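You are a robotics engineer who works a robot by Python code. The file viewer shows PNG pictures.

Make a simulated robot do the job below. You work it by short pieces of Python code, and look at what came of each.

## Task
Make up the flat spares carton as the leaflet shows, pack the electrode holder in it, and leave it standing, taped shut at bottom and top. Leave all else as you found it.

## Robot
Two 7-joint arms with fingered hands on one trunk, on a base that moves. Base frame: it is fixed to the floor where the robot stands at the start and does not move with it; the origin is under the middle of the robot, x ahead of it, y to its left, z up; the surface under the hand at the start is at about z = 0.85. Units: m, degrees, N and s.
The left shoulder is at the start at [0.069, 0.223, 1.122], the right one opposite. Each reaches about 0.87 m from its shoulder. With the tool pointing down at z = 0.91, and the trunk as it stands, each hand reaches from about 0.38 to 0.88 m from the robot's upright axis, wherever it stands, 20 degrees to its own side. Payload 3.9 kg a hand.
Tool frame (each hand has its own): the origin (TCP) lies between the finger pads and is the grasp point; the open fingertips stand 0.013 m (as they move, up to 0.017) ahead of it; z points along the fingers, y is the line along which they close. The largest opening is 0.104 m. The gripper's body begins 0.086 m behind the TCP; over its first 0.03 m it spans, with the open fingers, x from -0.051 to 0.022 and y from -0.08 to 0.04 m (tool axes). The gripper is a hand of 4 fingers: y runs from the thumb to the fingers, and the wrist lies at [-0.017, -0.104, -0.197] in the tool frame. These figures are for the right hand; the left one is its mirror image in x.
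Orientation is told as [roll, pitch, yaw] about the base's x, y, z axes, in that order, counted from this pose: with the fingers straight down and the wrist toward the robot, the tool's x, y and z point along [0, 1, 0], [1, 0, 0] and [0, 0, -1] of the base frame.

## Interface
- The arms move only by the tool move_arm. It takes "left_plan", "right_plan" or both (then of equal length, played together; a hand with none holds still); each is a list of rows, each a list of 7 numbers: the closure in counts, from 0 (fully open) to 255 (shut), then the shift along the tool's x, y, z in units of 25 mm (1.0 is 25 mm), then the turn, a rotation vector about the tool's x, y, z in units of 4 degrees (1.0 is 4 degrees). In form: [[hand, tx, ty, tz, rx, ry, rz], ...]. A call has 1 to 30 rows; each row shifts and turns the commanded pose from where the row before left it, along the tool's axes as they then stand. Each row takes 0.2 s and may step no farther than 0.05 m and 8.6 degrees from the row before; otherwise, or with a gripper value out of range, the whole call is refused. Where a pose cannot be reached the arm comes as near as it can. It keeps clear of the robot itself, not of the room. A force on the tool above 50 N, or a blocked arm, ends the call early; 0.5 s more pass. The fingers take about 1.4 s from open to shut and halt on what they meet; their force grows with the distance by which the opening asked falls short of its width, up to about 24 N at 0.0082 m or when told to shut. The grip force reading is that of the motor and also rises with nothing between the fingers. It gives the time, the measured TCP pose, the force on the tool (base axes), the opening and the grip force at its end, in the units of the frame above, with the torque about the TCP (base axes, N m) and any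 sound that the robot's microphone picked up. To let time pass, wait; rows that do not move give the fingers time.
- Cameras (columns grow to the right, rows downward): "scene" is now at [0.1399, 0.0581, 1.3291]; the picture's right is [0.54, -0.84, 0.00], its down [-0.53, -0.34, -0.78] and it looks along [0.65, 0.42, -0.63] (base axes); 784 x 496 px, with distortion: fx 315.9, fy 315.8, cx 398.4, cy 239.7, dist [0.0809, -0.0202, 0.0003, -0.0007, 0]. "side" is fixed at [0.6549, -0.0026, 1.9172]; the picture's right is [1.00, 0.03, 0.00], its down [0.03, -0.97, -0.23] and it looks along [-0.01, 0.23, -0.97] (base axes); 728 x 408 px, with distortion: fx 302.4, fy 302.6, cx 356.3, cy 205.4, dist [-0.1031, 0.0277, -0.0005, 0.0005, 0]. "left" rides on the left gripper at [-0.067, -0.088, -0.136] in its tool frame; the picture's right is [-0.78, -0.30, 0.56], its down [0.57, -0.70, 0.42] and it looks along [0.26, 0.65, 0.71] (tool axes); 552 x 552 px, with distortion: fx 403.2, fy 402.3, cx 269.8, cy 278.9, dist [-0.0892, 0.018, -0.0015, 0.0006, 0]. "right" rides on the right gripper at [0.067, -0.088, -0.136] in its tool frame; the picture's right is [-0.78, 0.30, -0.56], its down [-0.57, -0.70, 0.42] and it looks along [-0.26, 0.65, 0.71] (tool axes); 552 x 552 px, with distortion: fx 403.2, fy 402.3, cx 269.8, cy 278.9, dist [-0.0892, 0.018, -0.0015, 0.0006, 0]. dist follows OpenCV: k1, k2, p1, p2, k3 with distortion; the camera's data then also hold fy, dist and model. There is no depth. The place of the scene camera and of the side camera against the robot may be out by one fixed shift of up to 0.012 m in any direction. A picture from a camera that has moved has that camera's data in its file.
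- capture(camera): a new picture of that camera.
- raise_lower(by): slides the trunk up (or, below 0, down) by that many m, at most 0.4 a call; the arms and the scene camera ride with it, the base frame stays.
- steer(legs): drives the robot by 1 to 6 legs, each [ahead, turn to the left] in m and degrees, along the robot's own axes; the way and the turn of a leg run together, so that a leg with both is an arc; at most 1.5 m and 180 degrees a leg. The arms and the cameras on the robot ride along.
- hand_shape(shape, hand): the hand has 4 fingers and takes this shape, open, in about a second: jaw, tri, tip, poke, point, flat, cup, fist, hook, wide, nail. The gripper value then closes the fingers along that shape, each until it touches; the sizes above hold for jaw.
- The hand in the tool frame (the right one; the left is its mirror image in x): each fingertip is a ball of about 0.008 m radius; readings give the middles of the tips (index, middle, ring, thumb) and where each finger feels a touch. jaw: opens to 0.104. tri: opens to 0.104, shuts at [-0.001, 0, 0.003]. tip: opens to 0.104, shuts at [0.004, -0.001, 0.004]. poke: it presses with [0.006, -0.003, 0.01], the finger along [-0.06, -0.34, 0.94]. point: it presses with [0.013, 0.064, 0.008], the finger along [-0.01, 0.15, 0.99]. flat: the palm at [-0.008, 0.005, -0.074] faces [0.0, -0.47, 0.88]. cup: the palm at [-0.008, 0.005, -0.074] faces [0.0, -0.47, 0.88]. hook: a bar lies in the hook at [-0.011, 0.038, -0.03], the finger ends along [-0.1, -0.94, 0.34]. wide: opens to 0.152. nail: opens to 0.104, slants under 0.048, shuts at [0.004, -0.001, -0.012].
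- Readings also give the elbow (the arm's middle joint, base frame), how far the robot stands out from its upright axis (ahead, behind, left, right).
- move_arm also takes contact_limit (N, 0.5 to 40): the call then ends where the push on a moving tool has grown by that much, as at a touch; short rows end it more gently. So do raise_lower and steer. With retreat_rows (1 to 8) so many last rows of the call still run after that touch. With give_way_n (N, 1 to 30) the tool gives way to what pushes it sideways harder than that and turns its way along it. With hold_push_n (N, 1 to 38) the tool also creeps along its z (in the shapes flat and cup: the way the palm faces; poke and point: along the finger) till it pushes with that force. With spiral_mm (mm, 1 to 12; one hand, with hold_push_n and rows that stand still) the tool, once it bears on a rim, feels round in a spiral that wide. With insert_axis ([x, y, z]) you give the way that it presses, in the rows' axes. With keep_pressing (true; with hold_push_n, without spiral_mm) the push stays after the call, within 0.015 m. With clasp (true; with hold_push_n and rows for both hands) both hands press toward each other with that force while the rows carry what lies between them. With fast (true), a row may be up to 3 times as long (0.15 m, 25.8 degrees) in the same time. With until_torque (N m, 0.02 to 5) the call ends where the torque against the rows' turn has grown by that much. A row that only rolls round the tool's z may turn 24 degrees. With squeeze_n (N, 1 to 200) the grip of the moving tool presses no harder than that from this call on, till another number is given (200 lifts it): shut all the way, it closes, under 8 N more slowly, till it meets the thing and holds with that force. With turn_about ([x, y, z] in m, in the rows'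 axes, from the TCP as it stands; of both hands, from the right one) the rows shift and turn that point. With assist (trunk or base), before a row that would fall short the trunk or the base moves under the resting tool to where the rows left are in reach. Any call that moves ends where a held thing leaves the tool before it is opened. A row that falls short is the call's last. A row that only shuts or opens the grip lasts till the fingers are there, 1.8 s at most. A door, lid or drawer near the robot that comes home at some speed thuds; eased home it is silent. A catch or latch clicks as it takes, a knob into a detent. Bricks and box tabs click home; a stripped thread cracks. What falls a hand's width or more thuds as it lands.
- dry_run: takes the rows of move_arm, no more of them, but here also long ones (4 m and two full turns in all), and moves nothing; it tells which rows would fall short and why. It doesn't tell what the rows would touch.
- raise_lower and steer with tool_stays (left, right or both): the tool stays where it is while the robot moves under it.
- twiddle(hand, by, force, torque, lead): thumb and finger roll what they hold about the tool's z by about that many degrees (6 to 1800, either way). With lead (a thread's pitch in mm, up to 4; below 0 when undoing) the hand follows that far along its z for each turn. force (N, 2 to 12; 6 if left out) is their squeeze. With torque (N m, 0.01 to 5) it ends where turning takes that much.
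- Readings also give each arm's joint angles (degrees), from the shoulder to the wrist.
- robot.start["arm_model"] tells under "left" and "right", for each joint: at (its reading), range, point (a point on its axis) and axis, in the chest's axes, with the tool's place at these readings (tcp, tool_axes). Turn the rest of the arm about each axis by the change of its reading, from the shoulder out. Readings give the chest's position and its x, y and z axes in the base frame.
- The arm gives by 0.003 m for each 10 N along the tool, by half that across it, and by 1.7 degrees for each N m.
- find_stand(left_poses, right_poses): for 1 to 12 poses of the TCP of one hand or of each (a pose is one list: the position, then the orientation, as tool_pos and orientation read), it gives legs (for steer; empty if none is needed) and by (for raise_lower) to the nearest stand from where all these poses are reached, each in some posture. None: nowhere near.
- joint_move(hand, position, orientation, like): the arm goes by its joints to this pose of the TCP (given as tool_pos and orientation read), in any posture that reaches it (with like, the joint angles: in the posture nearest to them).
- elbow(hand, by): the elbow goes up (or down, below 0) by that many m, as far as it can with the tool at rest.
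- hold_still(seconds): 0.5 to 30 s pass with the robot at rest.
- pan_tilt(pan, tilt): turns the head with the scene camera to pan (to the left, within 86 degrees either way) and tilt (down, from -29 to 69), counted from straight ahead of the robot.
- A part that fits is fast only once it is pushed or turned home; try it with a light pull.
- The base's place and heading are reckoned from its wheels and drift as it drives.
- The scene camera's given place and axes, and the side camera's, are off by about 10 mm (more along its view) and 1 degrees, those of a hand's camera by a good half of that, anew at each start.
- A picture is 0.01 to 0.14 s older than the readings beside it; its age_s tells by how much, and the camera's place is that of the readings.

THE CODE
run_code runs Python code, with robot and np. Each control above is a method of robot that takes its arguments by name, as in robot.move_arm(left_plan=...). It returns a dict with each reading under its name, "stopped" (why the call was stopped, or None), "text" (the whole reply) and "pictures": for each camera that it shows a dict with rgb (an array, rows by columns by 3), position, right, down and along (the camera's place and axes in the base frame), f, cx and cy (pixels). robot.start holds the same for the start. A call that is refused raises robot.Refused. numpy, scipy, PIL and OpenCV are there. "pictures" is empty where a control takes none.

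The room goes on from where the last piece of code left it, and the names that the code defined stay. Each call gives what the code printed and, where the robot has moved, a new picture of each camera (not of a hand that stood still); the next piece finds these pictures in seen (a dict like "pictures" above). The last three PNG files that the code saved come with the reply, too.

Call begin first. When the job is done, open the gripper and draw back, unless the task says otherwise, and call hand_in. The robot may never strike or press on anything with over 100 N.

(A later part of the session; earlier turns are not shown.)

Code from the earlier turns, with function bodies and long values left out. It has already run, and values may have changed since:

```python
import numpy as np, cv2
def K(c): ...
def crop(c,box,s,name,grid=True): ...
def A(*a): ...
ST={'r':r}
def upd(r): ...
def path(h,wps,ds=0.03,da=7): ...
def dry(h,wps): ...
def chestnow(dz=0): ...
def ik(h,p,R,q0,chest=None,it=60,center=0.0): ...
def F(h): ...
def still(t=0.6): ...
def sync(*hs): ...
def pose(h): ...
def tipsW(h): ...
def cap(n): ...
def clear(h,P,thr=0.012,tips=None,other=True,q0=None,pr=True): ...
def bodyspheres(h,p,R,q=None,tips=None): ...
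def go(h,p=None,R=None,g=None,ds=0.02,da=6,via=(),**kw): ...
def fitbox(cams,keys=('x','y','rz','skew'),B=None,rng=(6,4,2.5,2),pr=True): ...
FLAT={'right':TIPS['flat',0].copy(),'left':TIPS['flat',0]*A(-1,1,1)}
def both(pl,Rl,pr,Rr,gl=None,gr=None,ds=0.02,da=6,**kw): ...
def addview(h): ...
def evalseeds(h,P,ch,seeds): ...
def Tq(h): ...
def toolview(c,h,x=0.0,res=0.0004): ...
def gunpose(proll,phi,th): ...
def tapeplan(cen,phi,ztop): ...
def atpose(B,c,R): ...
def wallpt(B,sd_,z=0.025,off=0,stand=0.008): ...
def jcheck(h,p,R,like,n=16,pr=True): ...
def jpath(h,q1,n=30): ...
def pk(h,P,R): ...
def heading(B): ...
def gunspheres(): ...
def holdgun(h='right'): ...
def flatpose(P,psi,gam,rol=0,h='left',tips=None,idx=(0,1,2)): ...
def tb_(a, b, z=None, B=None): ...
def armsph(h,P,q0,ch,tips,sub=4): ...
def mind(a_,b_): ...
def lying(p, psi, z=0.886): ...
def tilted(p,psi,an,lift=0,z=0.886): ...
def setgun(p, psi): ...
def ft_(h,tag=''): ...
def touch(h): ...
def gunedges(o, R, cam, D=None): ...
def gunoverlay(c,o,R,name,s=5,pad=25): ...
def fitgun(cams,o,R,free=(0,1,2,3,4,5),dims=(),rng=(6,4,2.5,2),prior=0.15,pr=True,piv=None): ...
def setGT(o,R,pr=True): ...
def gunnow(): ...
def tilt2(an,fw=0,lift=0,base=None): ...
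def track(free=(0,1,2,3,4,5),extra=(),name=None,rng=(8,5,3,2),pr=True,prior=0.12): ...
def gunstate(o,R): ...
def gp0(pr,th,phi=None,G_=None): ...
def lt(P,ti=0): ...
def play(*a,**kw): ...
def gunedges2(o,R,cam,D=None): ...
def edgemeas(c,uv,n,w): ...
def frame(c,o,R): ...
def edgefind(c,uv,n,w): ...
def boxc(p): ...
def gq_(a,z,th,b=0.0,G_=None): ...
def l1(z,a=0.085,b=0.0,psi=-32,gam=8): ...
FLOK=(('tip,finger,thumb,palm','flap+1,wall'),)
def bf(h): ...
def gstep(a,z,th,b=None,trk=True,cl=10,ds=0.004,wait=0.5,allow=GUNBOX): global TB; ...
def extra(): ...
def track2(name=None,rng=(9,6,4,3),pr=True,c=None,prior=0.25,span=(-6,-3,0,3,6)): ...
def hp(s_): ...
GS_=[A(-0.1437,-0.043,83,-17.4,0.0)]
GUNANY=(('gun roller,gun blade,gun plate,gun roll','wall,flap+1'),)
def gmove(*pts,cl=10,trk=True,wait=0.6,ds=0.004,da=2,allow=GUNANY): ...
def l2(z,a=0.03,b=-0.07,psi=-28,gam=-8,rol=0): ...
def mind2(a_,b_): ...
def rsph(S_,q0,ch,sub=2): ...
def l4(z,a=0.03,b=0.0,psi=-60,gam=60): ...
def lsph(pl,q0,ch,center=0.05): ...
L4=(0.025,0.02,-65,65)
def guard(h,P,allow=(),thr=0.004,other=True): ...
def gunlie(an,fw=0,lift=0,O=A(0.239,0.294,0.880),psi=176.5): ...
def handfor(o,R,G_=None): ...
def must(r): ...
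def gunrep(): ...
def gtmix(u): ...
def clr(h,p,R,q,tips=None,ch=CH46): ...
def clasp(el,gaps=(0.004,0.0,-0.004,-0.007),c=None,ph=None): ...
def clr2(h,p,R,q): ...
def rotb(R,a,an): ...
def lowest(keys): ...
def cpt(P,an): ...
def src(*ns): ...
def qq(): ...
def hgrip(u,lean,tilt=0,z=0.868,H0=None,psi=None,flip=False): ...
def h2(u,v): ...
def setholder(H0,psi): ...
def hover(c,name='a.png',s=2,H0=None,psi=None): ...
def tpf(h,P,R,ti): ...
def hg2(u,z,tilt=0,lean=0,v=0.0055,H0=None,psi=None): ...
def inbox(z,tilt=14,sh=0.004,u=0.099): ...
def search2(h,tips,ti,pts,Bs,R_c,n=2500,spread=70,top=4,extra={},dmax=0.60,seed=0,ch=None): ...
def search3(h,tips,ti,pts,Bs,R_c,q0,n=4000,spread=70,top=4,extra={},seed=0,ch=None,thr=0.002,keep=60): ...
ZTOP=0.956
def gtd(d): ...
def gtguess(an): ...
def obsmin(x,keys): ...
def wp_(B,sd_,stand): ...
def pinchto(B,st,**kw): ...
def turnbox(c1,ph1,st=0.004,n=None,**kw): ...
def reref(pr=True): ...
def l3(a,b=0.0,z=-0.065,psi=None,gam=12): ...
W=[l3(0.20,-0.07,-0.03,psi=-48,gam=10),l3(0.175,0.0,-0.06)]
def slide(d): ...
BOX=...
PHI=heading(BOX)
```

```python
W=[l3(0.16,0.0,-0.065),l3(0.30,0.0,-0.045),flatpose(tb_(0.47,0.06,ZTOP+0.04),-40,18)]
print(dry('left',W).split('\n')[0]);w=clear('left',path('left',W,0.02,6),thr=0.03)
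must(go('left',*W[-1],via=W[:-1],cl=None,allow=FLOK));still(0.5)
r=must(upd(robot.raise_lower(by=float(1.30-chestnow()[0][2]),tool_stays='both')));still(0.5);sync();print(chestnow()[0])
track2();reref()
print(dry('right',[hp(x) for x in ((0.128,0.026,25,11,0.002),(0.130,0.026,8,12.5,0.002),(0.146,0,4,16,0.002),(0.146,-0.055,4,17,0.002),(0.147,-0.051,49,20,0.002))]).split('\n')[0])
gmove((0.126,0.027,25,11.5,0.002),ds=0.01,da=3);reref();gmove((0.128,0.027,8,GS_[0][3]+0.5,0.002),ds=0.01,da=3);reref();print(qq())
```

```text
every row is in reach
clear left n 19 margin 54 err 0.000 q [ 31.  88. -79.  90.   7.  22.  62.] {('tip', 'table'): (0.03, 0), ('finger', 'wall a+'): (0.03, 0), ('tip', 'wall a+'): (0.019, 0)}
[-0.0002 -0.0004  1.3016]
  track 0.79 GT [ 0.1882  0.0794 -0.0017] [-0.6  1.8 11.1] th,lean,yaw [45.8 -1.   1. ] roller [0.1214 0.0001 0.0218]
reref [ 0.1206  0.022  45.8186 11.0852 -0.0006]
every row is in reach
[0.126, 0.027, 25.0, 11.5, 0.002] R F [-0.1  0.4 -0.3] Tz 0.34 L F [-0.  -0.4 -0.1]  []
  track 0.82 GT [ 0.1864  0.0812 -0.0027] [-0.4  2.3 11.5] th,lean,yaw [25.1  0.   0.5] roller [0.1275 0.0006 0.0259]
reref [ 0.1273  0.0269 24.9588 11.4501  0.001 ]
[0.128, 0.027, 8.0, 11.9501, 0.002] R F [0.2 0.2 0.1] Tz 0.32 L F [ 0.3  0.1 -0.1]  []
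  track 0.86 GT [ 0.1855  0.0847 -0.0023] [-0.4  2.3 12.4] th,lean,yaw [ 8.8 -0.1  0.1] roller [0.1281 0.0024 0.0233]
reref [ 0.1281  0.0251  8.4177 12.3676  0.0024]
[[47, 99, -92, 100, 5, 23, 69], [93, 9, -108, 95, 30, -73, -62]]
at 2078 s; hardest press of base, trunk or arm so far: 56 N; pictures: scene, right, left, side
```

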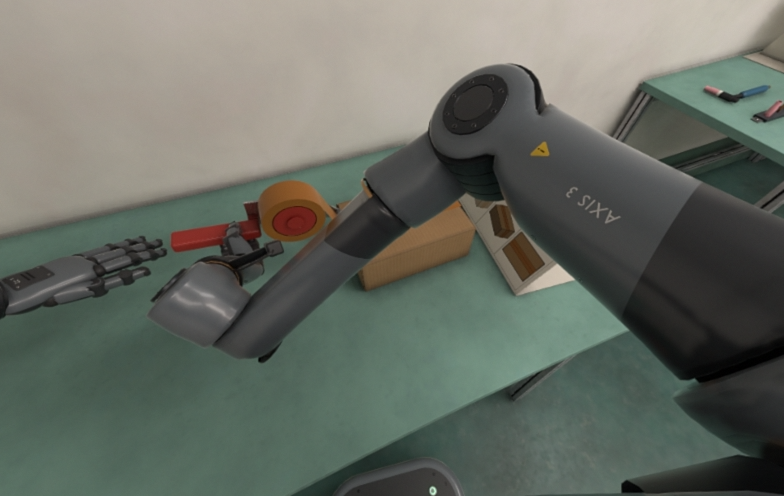

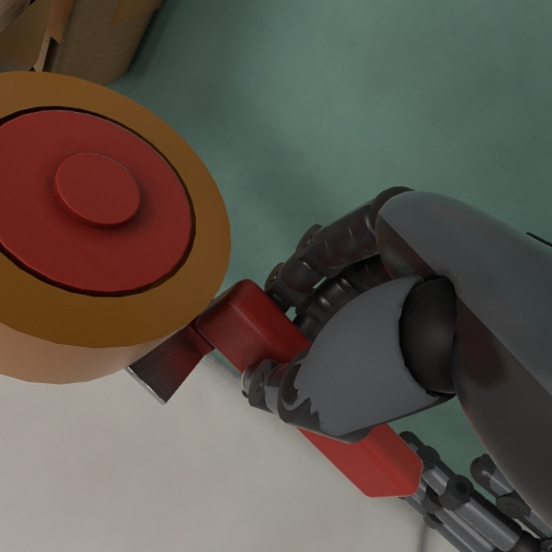

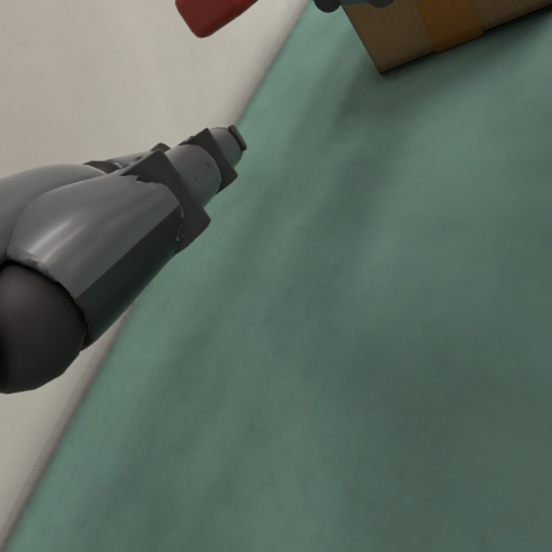

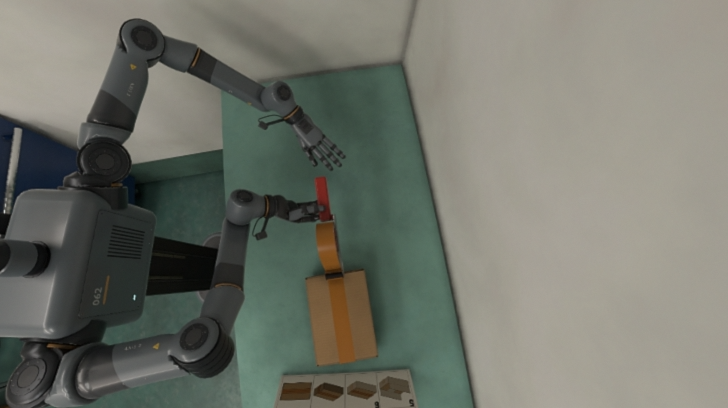

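```python
W=[l4(0.15,0.48,0.07,-42,20),l4(0.24,0.36,0.08,-50,28),l4(0.235,0.14,0.05,-58,42),l4(0.12,0.04,0.015,-63,60),l4(0.03,*L4)]
print(L4,dry('left',W).split('\n')[0]);w=clear('left',path('left',W,0.02,6),thr=0.04);print(ST['r']['right_elbow'])
qL=np.array(ST['r']['left_joint angles'],float)
for p,R in path('left',W,0.03,8): qL=ik('left',p,R,qL,it=20,center=0.05)[0]
Ls_=lsph(l4(-0.011,*L4),qL,chestnow()) if False else None
def lsph2(pl,q):
    q,e,pts=ik('left',*pl,q,it=30,center=0.05);return (*bodyspheres('left',*pl,q),q)
Ls_=lsph2(l4(-0.011,*L4),qL);print(np.round(Ls_[3]))
SE=[tuple(GS_[0]),(0.152,0.0,5,13,0),(0.146,-0.055,4,17,0),(0.148,-0.051,30,17,0),(0.148,-0.051,49,20,0),(0.149,-0.051,55,22,0)]
for q0 in (np.array(ST['r']['right_joint angles'],float),A(60,5,-85,95,5,-80,-70),A(40,0,-70,95,-10,-85,-85)):
    RS,mm=rsph(SE,ik('right',*pose('right'),q0,center=0)[0],chestnow());print(np.round(RS[0][3]),int(mm),[mind(Ls_,x) for x in RS])
```

```text
(0.025, 0.02, -65, 65) every row is in reach
clear left n 37 margin 12 err 0.000 q [  97.   20. -104.   47.  -62.   73.  155.] {('tip', 'flap+1 a+'): (0.04, 36), ('tip', 'flap+1 b+'): (0.035, 36), ('tip', 'flap+1 b-'): (0.03, 36)}
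[0.3713, -0.1506, 1.3116]
[  92.   18. -103.   44.  -66.   71.  154.]
[  87.   10. -103.   94.   26.  -76.  -69.] 18 [(0.029, 'forearm', 'wrist'), (0.069, 'forearm', 'wrist'), (0.11, 'tip', 'gun roller'), (0.036, 'forearm', 'wrist'), (0.02, 'forearm', 'wrist'), (0.019, 'thumb', 'gun roll')]
[ 69.   9. -90.  92.  12. -82. -84.] 18 [(0.027, 'forearm', 'wrist'), (0.066, 'forearm', 'wrist'), (0.11, 'tip', 'gun roller'), (0.035, 'forearm', 'wrist'), (0.021, 'forearm', 'wrist'), (0.019, 'thumb', 'gun roll')]
[ 55.   5. -79.  89.  -1. -83. -97.] 18 [(0.028, 'forearm', 'wrist'), (0.065, 'forearm', 'wrist'), (0.11, 'tip', 'gun roller'), (0.035, 'forearm', 'wrist'), (0.021, 'forearm', 'wrist'), (0.019, 'thumb', 'gun roll')]
at 2078 s; hardest press of base, trunk or arm so far: 56 N; pictures: scene, side
```

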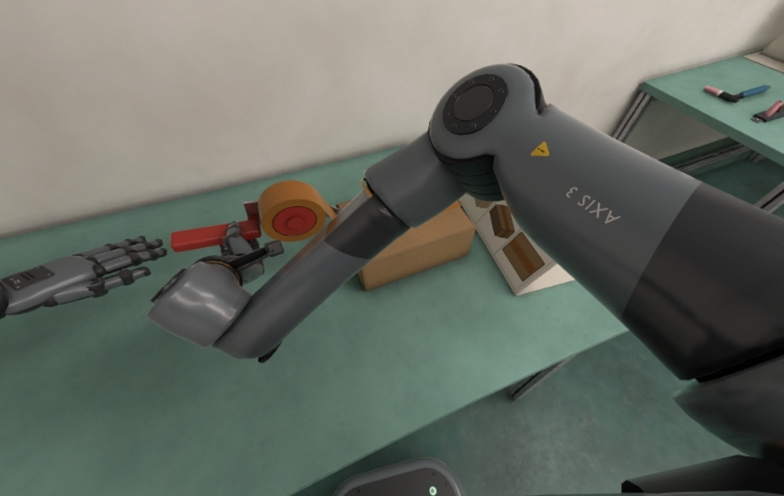

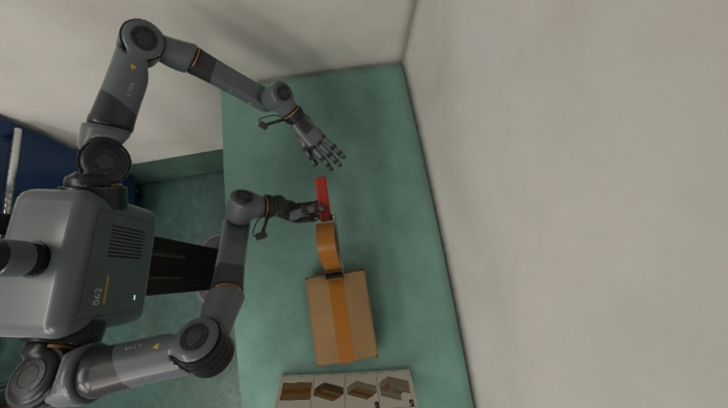

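```python
must(go('left',*W[2],via=W[:2],cl=None));print(qq())
must(go('left',*W[4],via=W[3:4],cl=8));still(0.5);print(qq(),np.round([boxc(x) for x in tipsW('left')],4).tolist())
for z in (0.006,0.0,-0.003,-0.006,-0.009,-0.012,-0.014):
    must(go('left',*l4(z,*L4),allow=FLOK,cl=10,ds=0.006));still(0.5);print(z,np.round(bf('left'),1),np.round(boxc(tipsW('left')[1]),4),touch('left'))
    if F('left')[2]>9: break
cl_=cap('left');B=fitbox([cl_,cap('side'),cap('scene')],keys=('x','y','rz'),rng=(4,2.5,2));print(np.round(boxc(B['c']),4),heading(B),qq())
```

```text
[[97, 64, -85, 82, -64, 69, 158], [94, 10, -108, 96, 31, -74, -63]]
[[94, 21, -97, 47, -70, 76, 156], [94, 10, -108, 96, 31, -74, -63]] [[0.0228, -0.0063, 0.0491], [0.0246, 0.021, 0.0385], [0.0352, 0.0471, 0.0482], [0.0339, -0.0343, 0.0911]]
0.006 [0.  0.4 0.3] [0.0241 0.0208 0.0134] []
0.0 [-0.3 -0.  -0.2] [0.0251 0.0201 0.0092] []
-0.003 [ 0.  -0.1 -0.2] [0.0251 0.0196 0.0045] []
-0.006 [-0.2 -0.3  2.2] [0.0223 0.0217 0.006 ] ['left_touch: [-, [0.012, 0.1127, -0.0171], -, -]']
-0.009 [1.5 0.2 6.2] [0.0234 0.0209 0.0041] ['left_touch: [-, [0.0104, 0.1125, -0.0171], -, -]']
!! left err 0.0065 1.7
-0.012 [ 2.8 -1.   9.8] [0.0243 0.0193 0.0062] ['left_touch: [-, [0.0107, 0.1129, -0.0173], -, -]']
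box c [ 0.5811 -0.2377  0.902 ] skew 0.0 a [-0.017  1.     0.   ] c [0. 0. 1.] n [52, 86, 61] med 0.56 {}
[-0.0001 -0.0016 -0.054 ] 101.28208337111334 [[91, 20, -97, 46, -71, 72, 156], [94, 10, -108, 96, 31, -74, -63]]
at 2102 s; hardest press of base, trunk or arm so far: 56 N; pictures: scene, left, side
```

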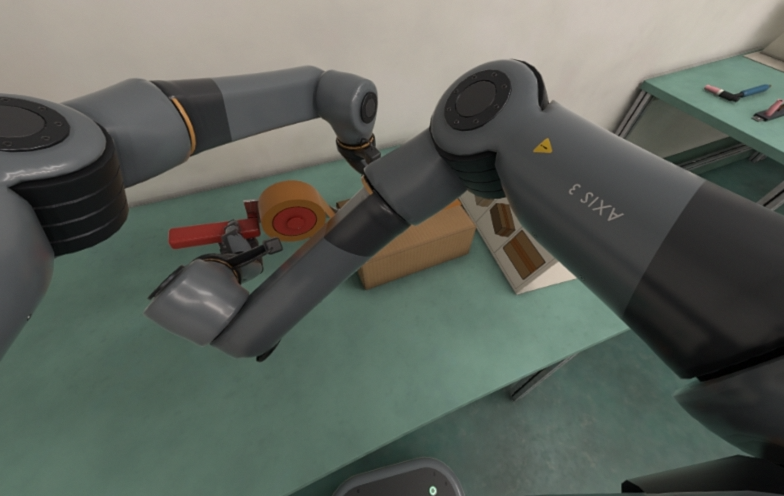

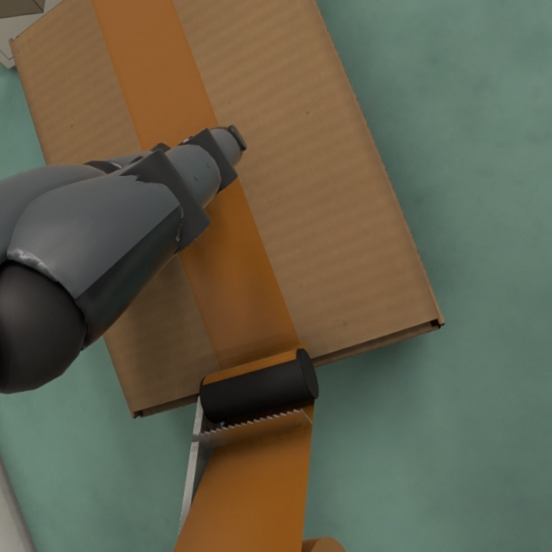

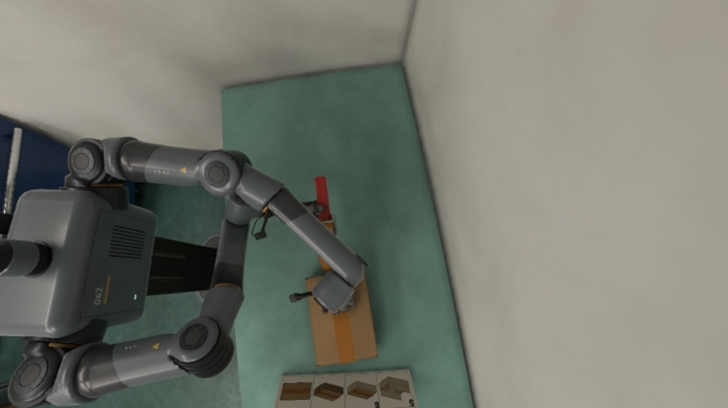

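```python
BOX=B;PHI=heading(BOX);track2();reref();d0=GS_[0][3]
gmove((0.151,0.022,7,d0,0.002),ds=0.005,trk=False);gmove((0.152,0.0,5,d0),ds=0.005);reref();d0=GS_[0][3]
gmove((0.149,-0.005,4,d0,0.002),ds=0.003,trk=False)
f=gmove((0.1455,-0.005,4,d0+0.5),ds=0.002)
for a_,dd in ((0.1435,1.5),(0.1420,3),(0.141,4.5)):
    if f[0]>4.5: break
    f=gmove((a_,-0.005,4,d0+dd),ds=0.002)
cl_=cap('left');crop(cl_,(100,250,460,540),3,'a.png');print(qq())
```

```text
track 0.83 GT [ 0.1838  0.0904 -0.0049] [ 0.4  3.1 14.4] th,lean,yaw [10.7 -0.9  2.1] roller [0.1316 0.0023 0.0184]
reref [ 0.1294  0.0193 10.4852 14.4057  0.004 ]
[0.151, 0.022, 7.0, 14.4057, 0.002] R F [ 0.2 -0.2 -0.2] Tz 0.35 L F [ 3.2 -1.3  9.2]  []
[0.152, 0.0, 5.0, 14.4057, 0.002] R F [ 0.5  0.1 -0.3] Tz 0.34 L F [ 2.6 -0.7  8.9]  []
  track 0.82 GT [ 0.1829  0.091  -0.0024] [ 0.2  2.4 14.6] th,lean,yaw [ 5.   0.4 -0.7] roller [ 0.1531  0.0052 -0.0007]
reref [ 0.1529 -0.0008  5.1958 14.6056  0.0044]
[0.149, -0.005, 4.0, 14.6056, 0.002] R F [-0.3 -0.2  0.3] Tz 0.36 L F [ 2.1 -0.3  8.9]  []
[0.1455, -0.005, 4.0, 15.1056, 0.002] R F [0.9 0.1 0.4] Tz 0.31 L F [ 2.2 -0.3  9.2]  []
  track 0.84 GT [ 0.1836  0.0876 -0.0036] [-0.5  2.7 13.4] th,lean,yaw [2.4 0.6 0.6] roller [0.1457 0.0002 0.0004]
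[0.1435, -0.005, 4.0, 16.1056, 0.002] R F [ 0.3 -0.  -0.1] Tz 0.33 L F [1.1 0.  8.7]  []
  track 0.86 GT [ 0.1835  0.0895 -0.0044] [-0.8  2.9 13.6] th,lean,yaw [1.6 0.8 0.5] roller [0.1418 0.0008 0.0018]
[0.142, -0.005, 4.0, 17.6056, 0.002] R F [0.1 0.5 0.2] Tz 0.34 L F [ 0.7 -0.1  7.1]  []
  track 0.78 GT [ 0.1817  0.0924 -0.0037] [-0.7  2.8 14.6] th,lean,yaw [1.1 0.6 0.6] roller [0.1405 0.0013 0.0034]
[0.141, -0.005, 4.0, 19.1056, 0.002] R F [ 0.2 -0.3 -0.1] Tz 0.33 L F [ 1.1 -0.2  8.7]  []
  track 0.83 GT [ 0.1819  0.091  -0.0036] [-0.2  2.8 15. ] th,lean,yaw [0.1 0.3 0.4] roller [0.1395 0.0016 0.0078]
[[91, 20, -98, 46, -71, 72, 155], [92, -1, -113, 85, 35, -76, -70]]
at 2115 s; hardest press of base, trunk or arm so far: 56 N; pictures: scene, right, side, a.png
```

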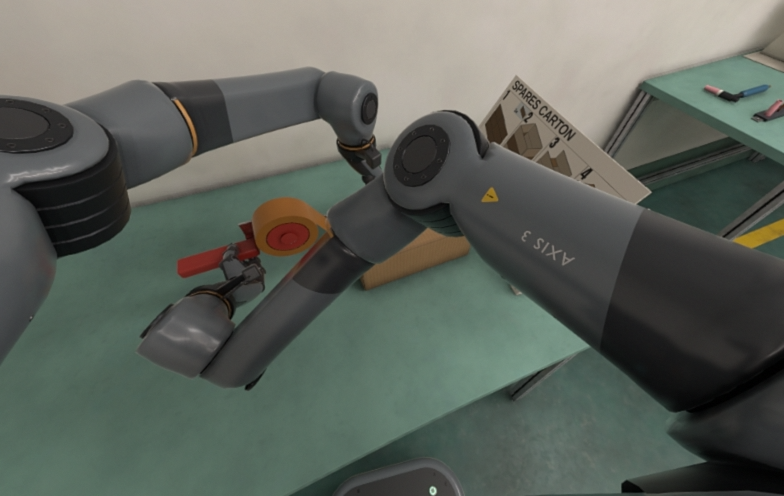

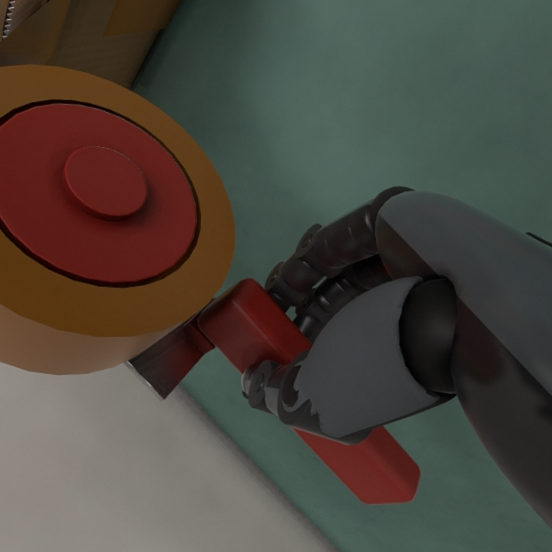

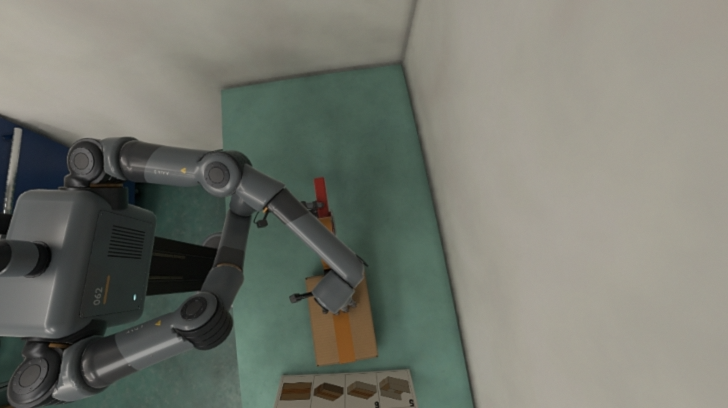

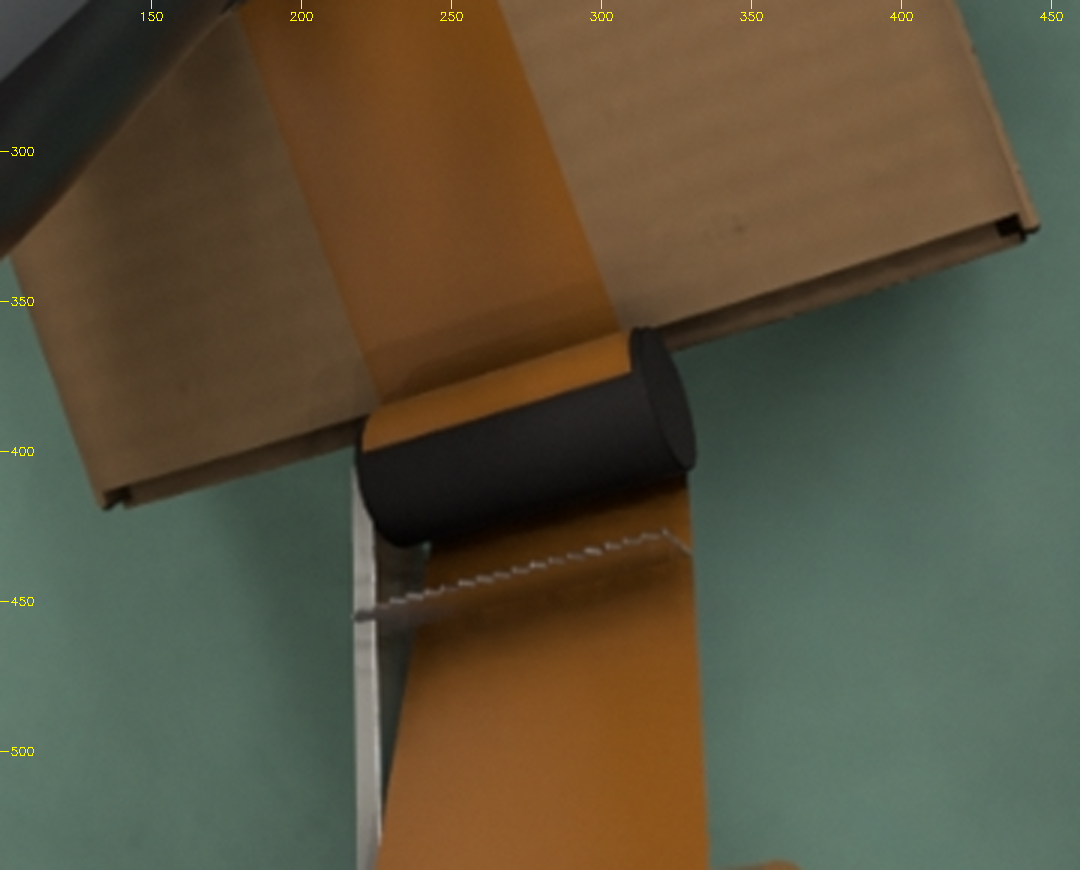

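```python
import inspect
track2();reref()
cs=cap('scene');cr=cap('right');cl_=cap('left');cd=cap('side')
from PIL import Image
Image.fromarray(cs['rgb']).resize((1568,992),Image.LANCZOS).save('s.png');Image.fromarray(cr['rgb']).save('r.png');Image.fromarray(cl_['rgb']).save('l.png')
print(bf('right'),bf('left'))
print(BOX,PHI,ZTOP)
```

```text
track 0.83 GT [ 0.1819  0.091  -0.0036] [-0.1  2.8 15. ] th,lean,yaw [0.1 0.2 0.4] roller [0.1395 0.0016 0.0079]
reref [ 0.1388  0.0103 -0.1489 14.958   0.001 ]
[ 0.247  -0.2668 -4.26  ] [ 1.1335 -0.1614  8.73  ]
{'c': array([ 0.6142, -0.13  ,  0.902 ]), 'R': array([[-0.1956, -0.9807,  0.    ],
       [ 0.9807, -0.1956,  0.    ],
       [ 0.    ,  0.    ,  1.    ]]), 'skew': 0.0, 'fl': {(1, 'a+'): 94.0, (1, 'a-'): 94.0, (1, 'b+'): 90.0, (1, 'b-'): 90.0, (-1, 'a+'): 92.0, (-1, 'a-'): 92.0, (-1, 'b+'): 90.0, (-1, 'b-'): 90.0}} 101.28208337111334 0.956
at 2115 s; hardest press of base, trunk or arm so far: 56 N; pictures: s.png, r.png, l.png
```

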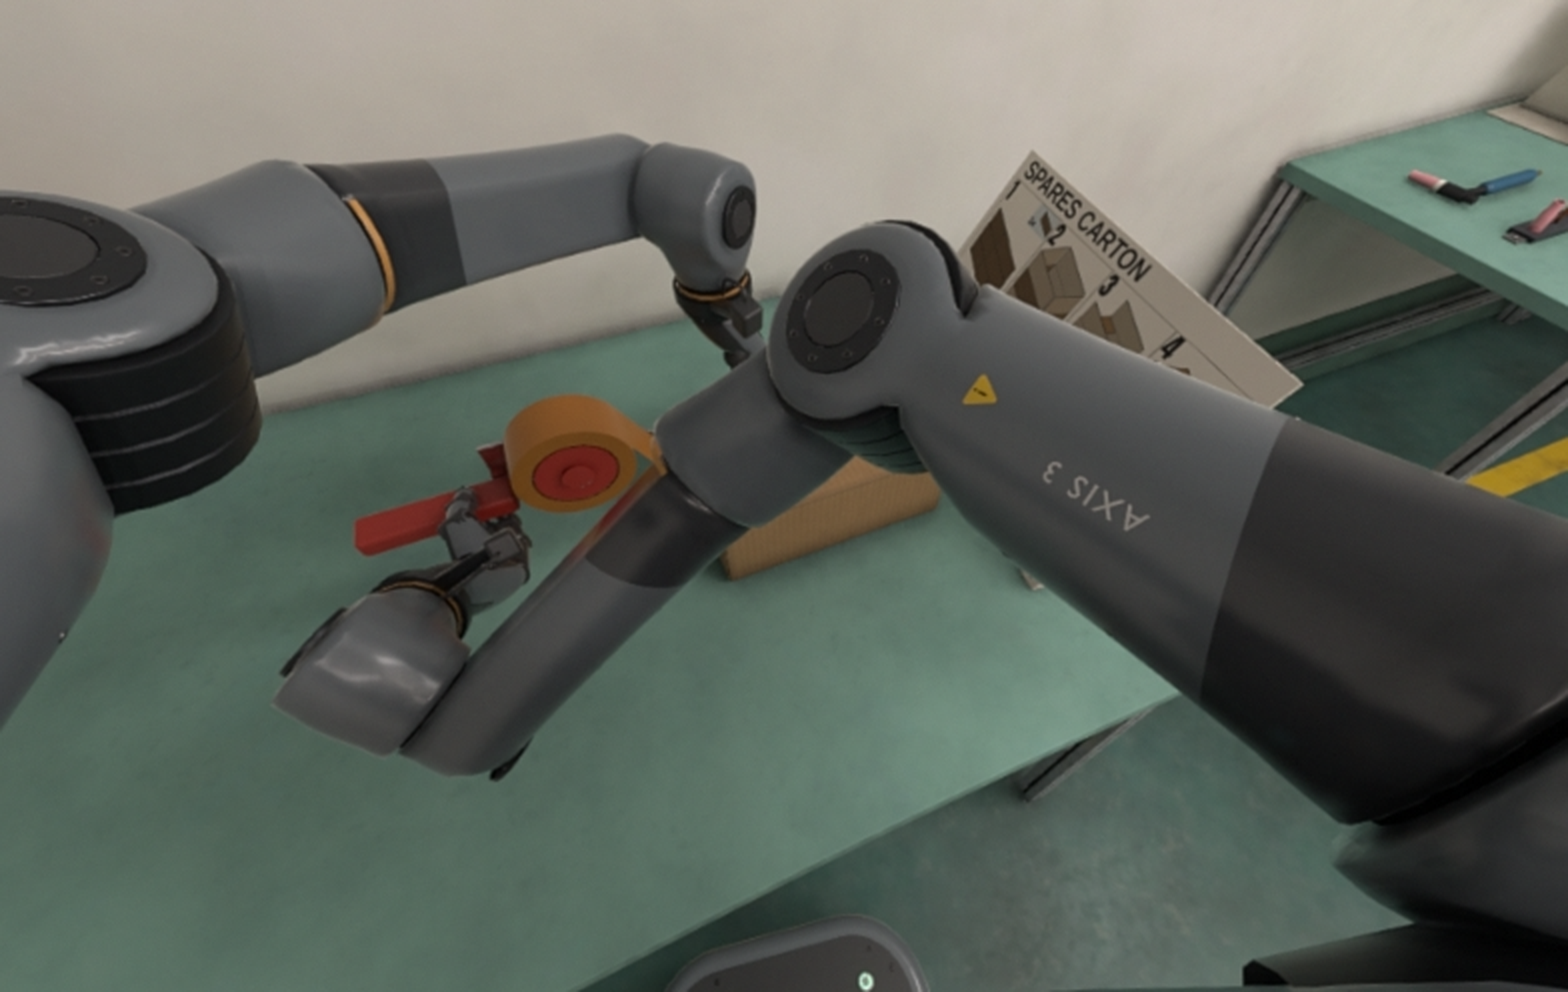

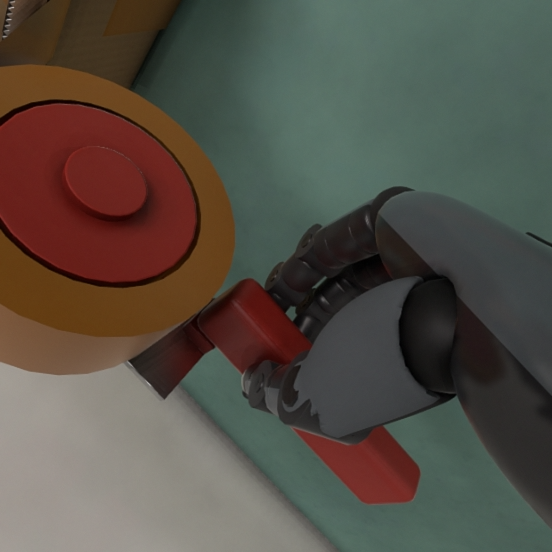

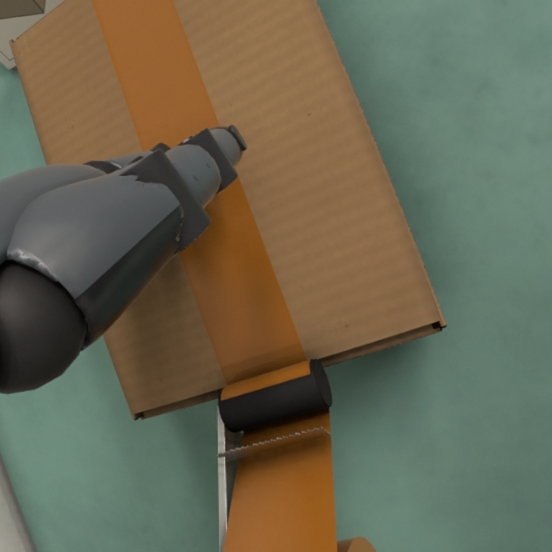

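```python
import linecache
d0=GS_[0][3]
gmove((0.152,0.008,2,d0,0.001),ds=0.004,trk=False)
gmove((0.153,-0.010,4,d0,0.001),ds=0.004);reref()
cl_=cap('left');crop(cl_,(100,250,460,552),3,'a.png');print(qq())
```

```text
[0.152, 0.008, 2.0, 14.958, 0.001] R F [ 0.3  0.2 -0.1] Tz 0.32 L F [ 1.3 -0.2  8.3]  []
[0.153, -0.01, 4.0, 14.958, 0.001] R F [-0.1 -0.4 -0.2] Tz 0.33 L F [ 0.7 -0.2  8.4]  []
  track 0.80 GT [ 0.1827  0.0947 -0.005 ] [ 0.3  3.6 15.4] th,lean,yaw [ 4.4 -0.4  0.7] roller [ 0.1527 -0.0004 -0.0135]
reref [ 0.1514 -0.0136  4.499  15.4408 -0.0004]
[[91, 20, -97, 46, -71, 72, 156], [89, -1, -110, 84, 31, -75, -69]]
at 2119 s; hardest press of base, trunk or arm so far: 56 N; pictures: scene, right, side, a.png
```

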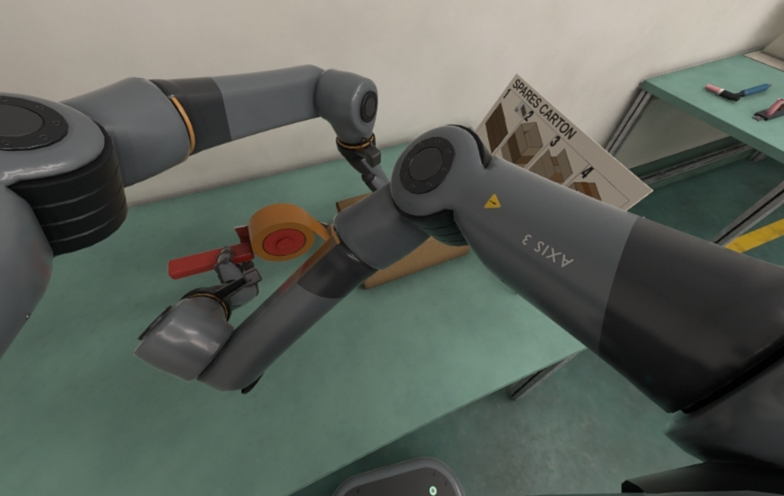

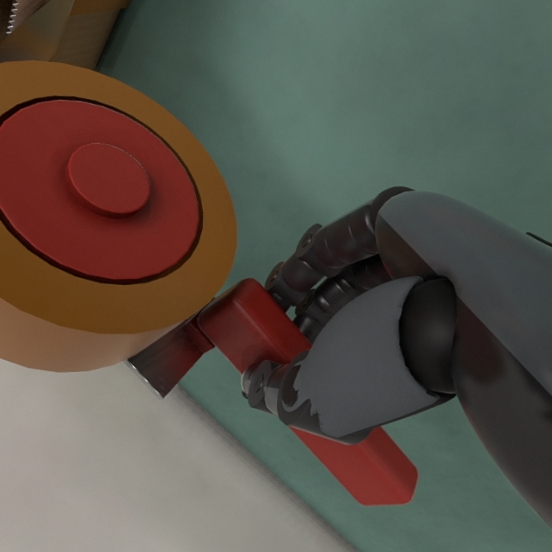

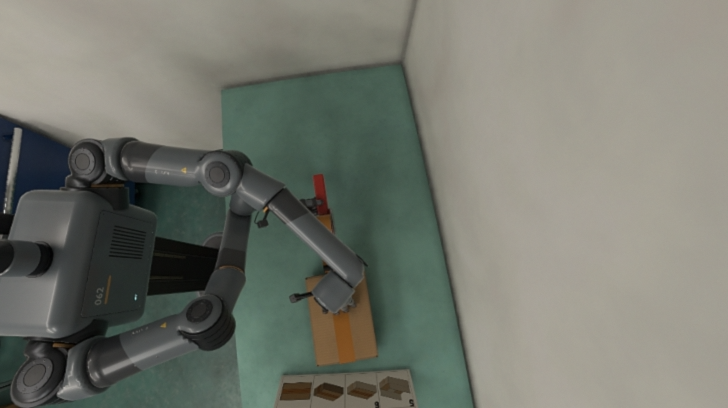

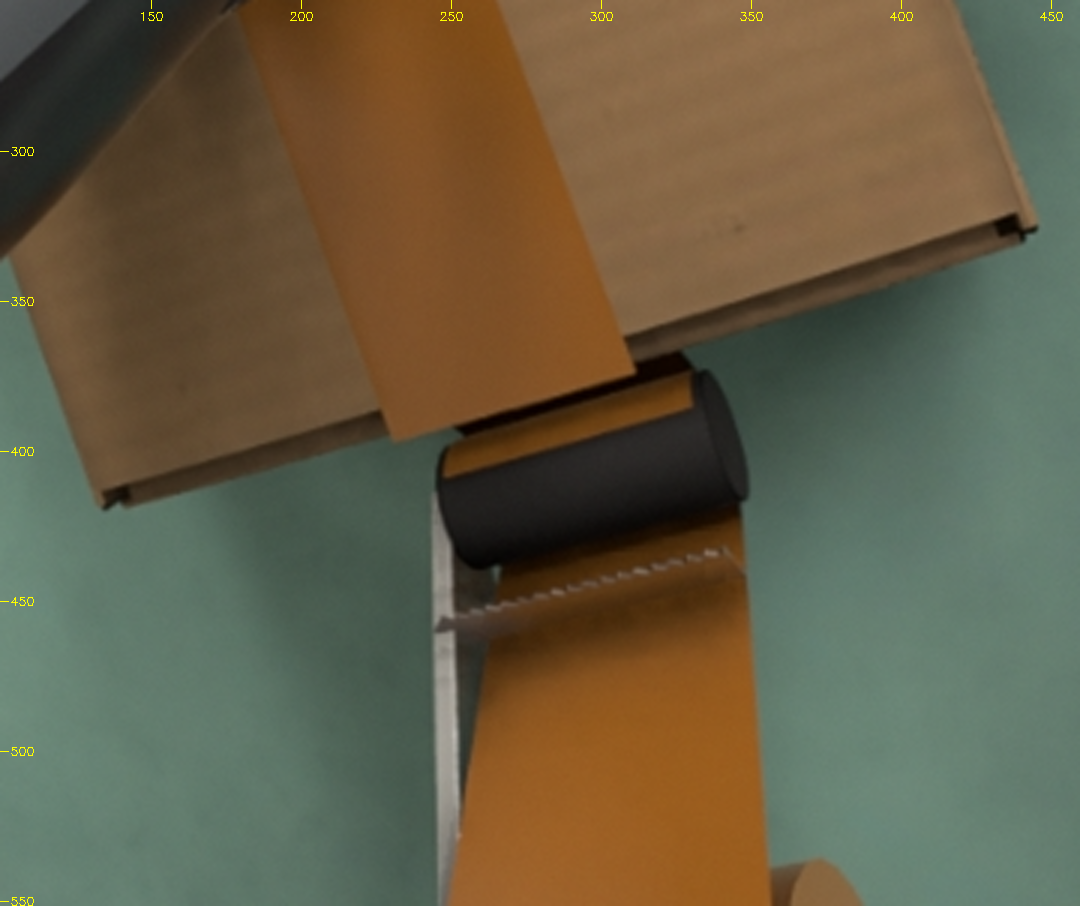

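```python
d0=GS_[0][3]
f=gmove((0.147,-0.010,4,d0,0.0),ds=0.002,trk=False)
for a_,dd in ((0.1445,0.3),(0.143,1.0),(0.142,2.0),(0.141,3)):
    f=gmove((a_,-0.010,4,d0+dd,0.0),ds=0.002)
    if f[0]>4.6: break
cl_=cap('left');crop(cl_,(100,250,460,552),3,'a.png');print(qq())
```

```text
[0.147, -0.01, 4.0, 15.4408, 0.0] R F [ 0.4 -0.3  0.2] Tz 0.29 L F [0.3 0.5 8.5]  []
[0.1445, -0.01, 4.0, 15.7408, 0.0] R F [ 2.1 -0.2  0.3] Tz 0.42 L F [0.1 0.3 8.1]  []
  track 0.81 GT [ 0.1793  0.0991 -0.002 ] [-0.7  2.2 16.7] th,lean,yaw [ 5.4  1.1 -1.2] roller [ 0.1476  0.0022 -0.0151]
[0.143, -0.01, 4.0, 16.4408, 0.0] R F [ 4.1 -0.   0.2] Tz 0.51 L F [-0.8  0.5  7.9]  ['heard: rip']
  track 0.82 GT [ 0.1764  0.1012 -0.0019] [-0.5  2.2 17.7] th,lean,yaw [ 5.6  0.9 -1.2] roller [ 0.1489  0.002  -0.015 ]
[0.142, -0.01, 4.0, 17.4408, 0.0] R F [4.9 0.8 0.3] Tz 0.62 L F [-1.2  0.7  7.8]  []
  track 0.76 GT [ 0.1755  0.1042 -0.0011] [-0.2  2.4 18.5] th,lean,yaw [ 5.7  0.3 -1.2] roller [ 0.1485  0.0034 -0.0153]
[[91, 20, -97, 46, -71, 72, 156], [90, 0, -111, 86, 31, -76, -70]]
at 2125 s; hardest press of base, trunk or arm so far: 56 N; pictures: scene, right, side, a.png
```

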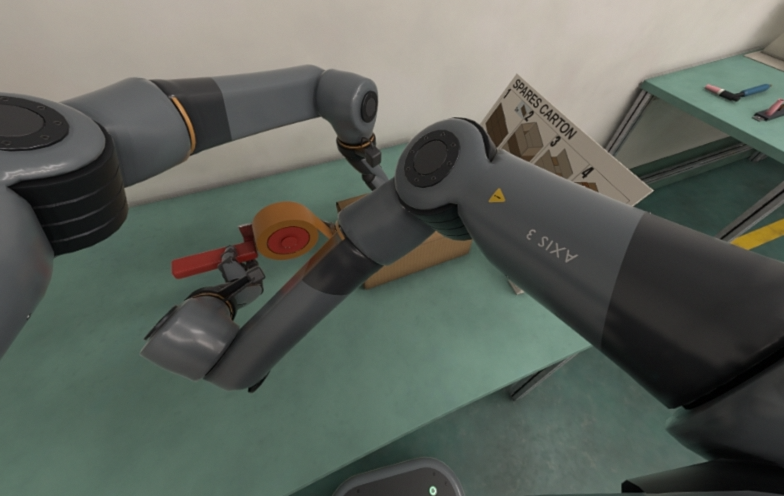

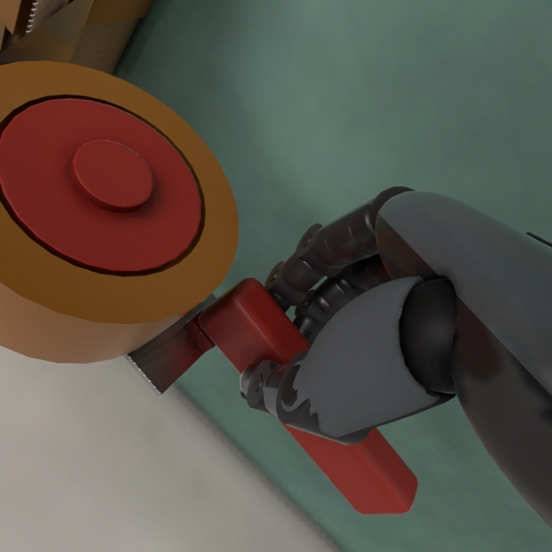

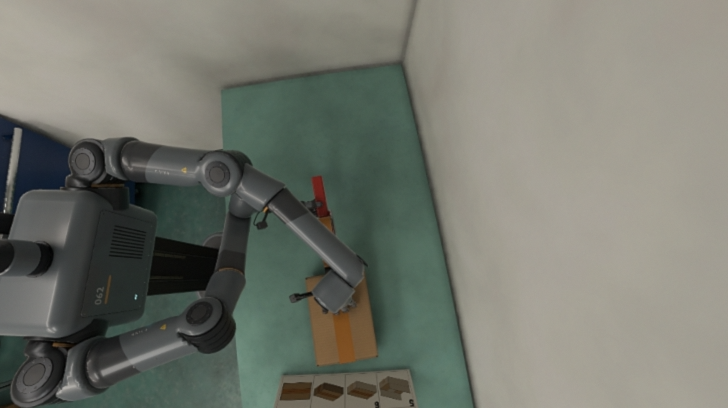

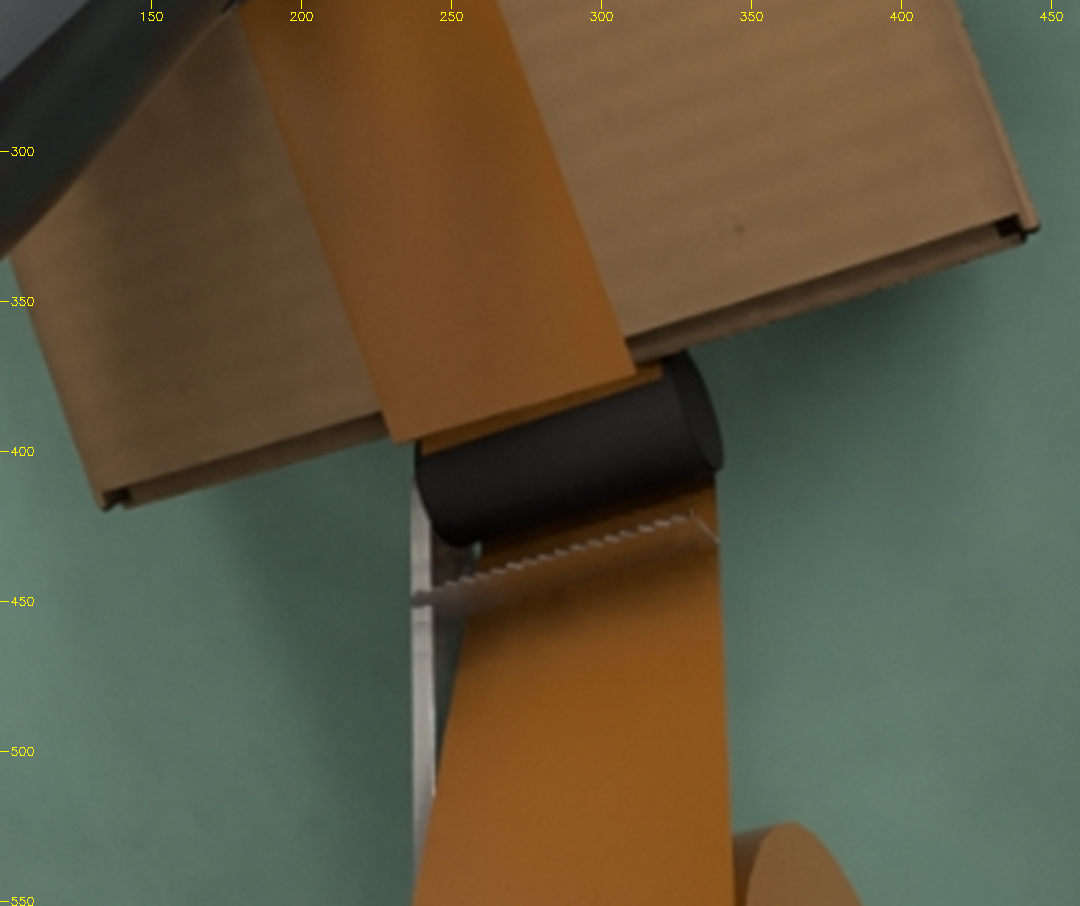

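```python
a_,dd=0.1415,GS_[0][3]+0.4
for z in (-0.011,-0.020,-0.030,-0.040,-0.050,-0.056):
    f=gmove((a_,z,4,dd,0.0),ds=0.002,trk=(z in(-0.030,-0.050,-0.056)))
    k=0
    while f[0]<4.6 and k<3:
        a_-=0.0008;dd+=0.4;k+=1;f=gmove((a_,z,4,dd,0.0),ds=0.002,trk=False)
    if f[0]>6.3: a_+=0.0007
cl_=cap('left');crop(cl_,(100,250,460,552),3,'a.png');print(qq())
```

```text
[0.1415, -0.011, 4.0, 17.8408, 0.0] R F [7.1 0.9 0.3] Tz 0.67 L F [-1.3  0.7  7.4]  []
[0.1422, -0.02, 4.0, 17.8408, 0.0] R F [6.7 0.1 1. ] Tz 0.51 L F [-1.1  0.6  7.8]  []
[0.1429, -0.03, 4.0, 17.8408, 0.0] R F [5.6 0.4 0.8] Tz 0.56 L F [-1.3  0.4  8. ]  ['heard: rip']
  track 0.80 GT [ 0.1787  0.098  -0.0097] [-0.   3.9 17.2] th,lean,yaw [3.8 0.1 0.1] roller [ 0.1486 -0.0021 -0.0292]
[0.1429, -0.04, 4.0, 17.8408, 0.0] R F [5.8 0.2 0.5] Tz 0.50 L F [-1.4  0.3  7. ]  []
[0.1429, -0.05, 4.0, 17.8408, 0.0] R F [4.5 0.3 0.9] Tz 0.54 L F [-0.4  0.7  7.9]  ['heard: rip']
  track 0.79 GT [ 0.1766  0.0992 -0.0092] [ 0.7  4.6 17.3] th,lean,yaw [ 3.9 -0.5  0.6] roller [ 0.1469 -0.0025 -0.0497]
[0.1421, -0.05, 4.0, 18.2408, 0.0] R F [ 4.8 -0.2  0.5] Tz 0.51 L F [-0.4 -0.   7.7]  []
[0.1421, -0.056, 4.0, 18.2408, 0.0] R F [ 6.  -0.1  0.2] Tz 0.54 L F [0.3 0.3 7.6]  ['heard: snap, rip']
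  track 0.77 GT [ 0.1761  0.1004 -0.0101] [ 0.6  4.7 17.7] th,lean,yaw [ 3.9 -0.5  0.9] roller [ 0.1487 -0.004  -0.0552]
[[91, 20, -97, 46, -71, 72, 156], [70, -2, -104, 76, 15, -78, -81]]
at 2138 s; hardest press of base, trunk or arm so far: 56 N; pictures: scene, right, side, a.png
```

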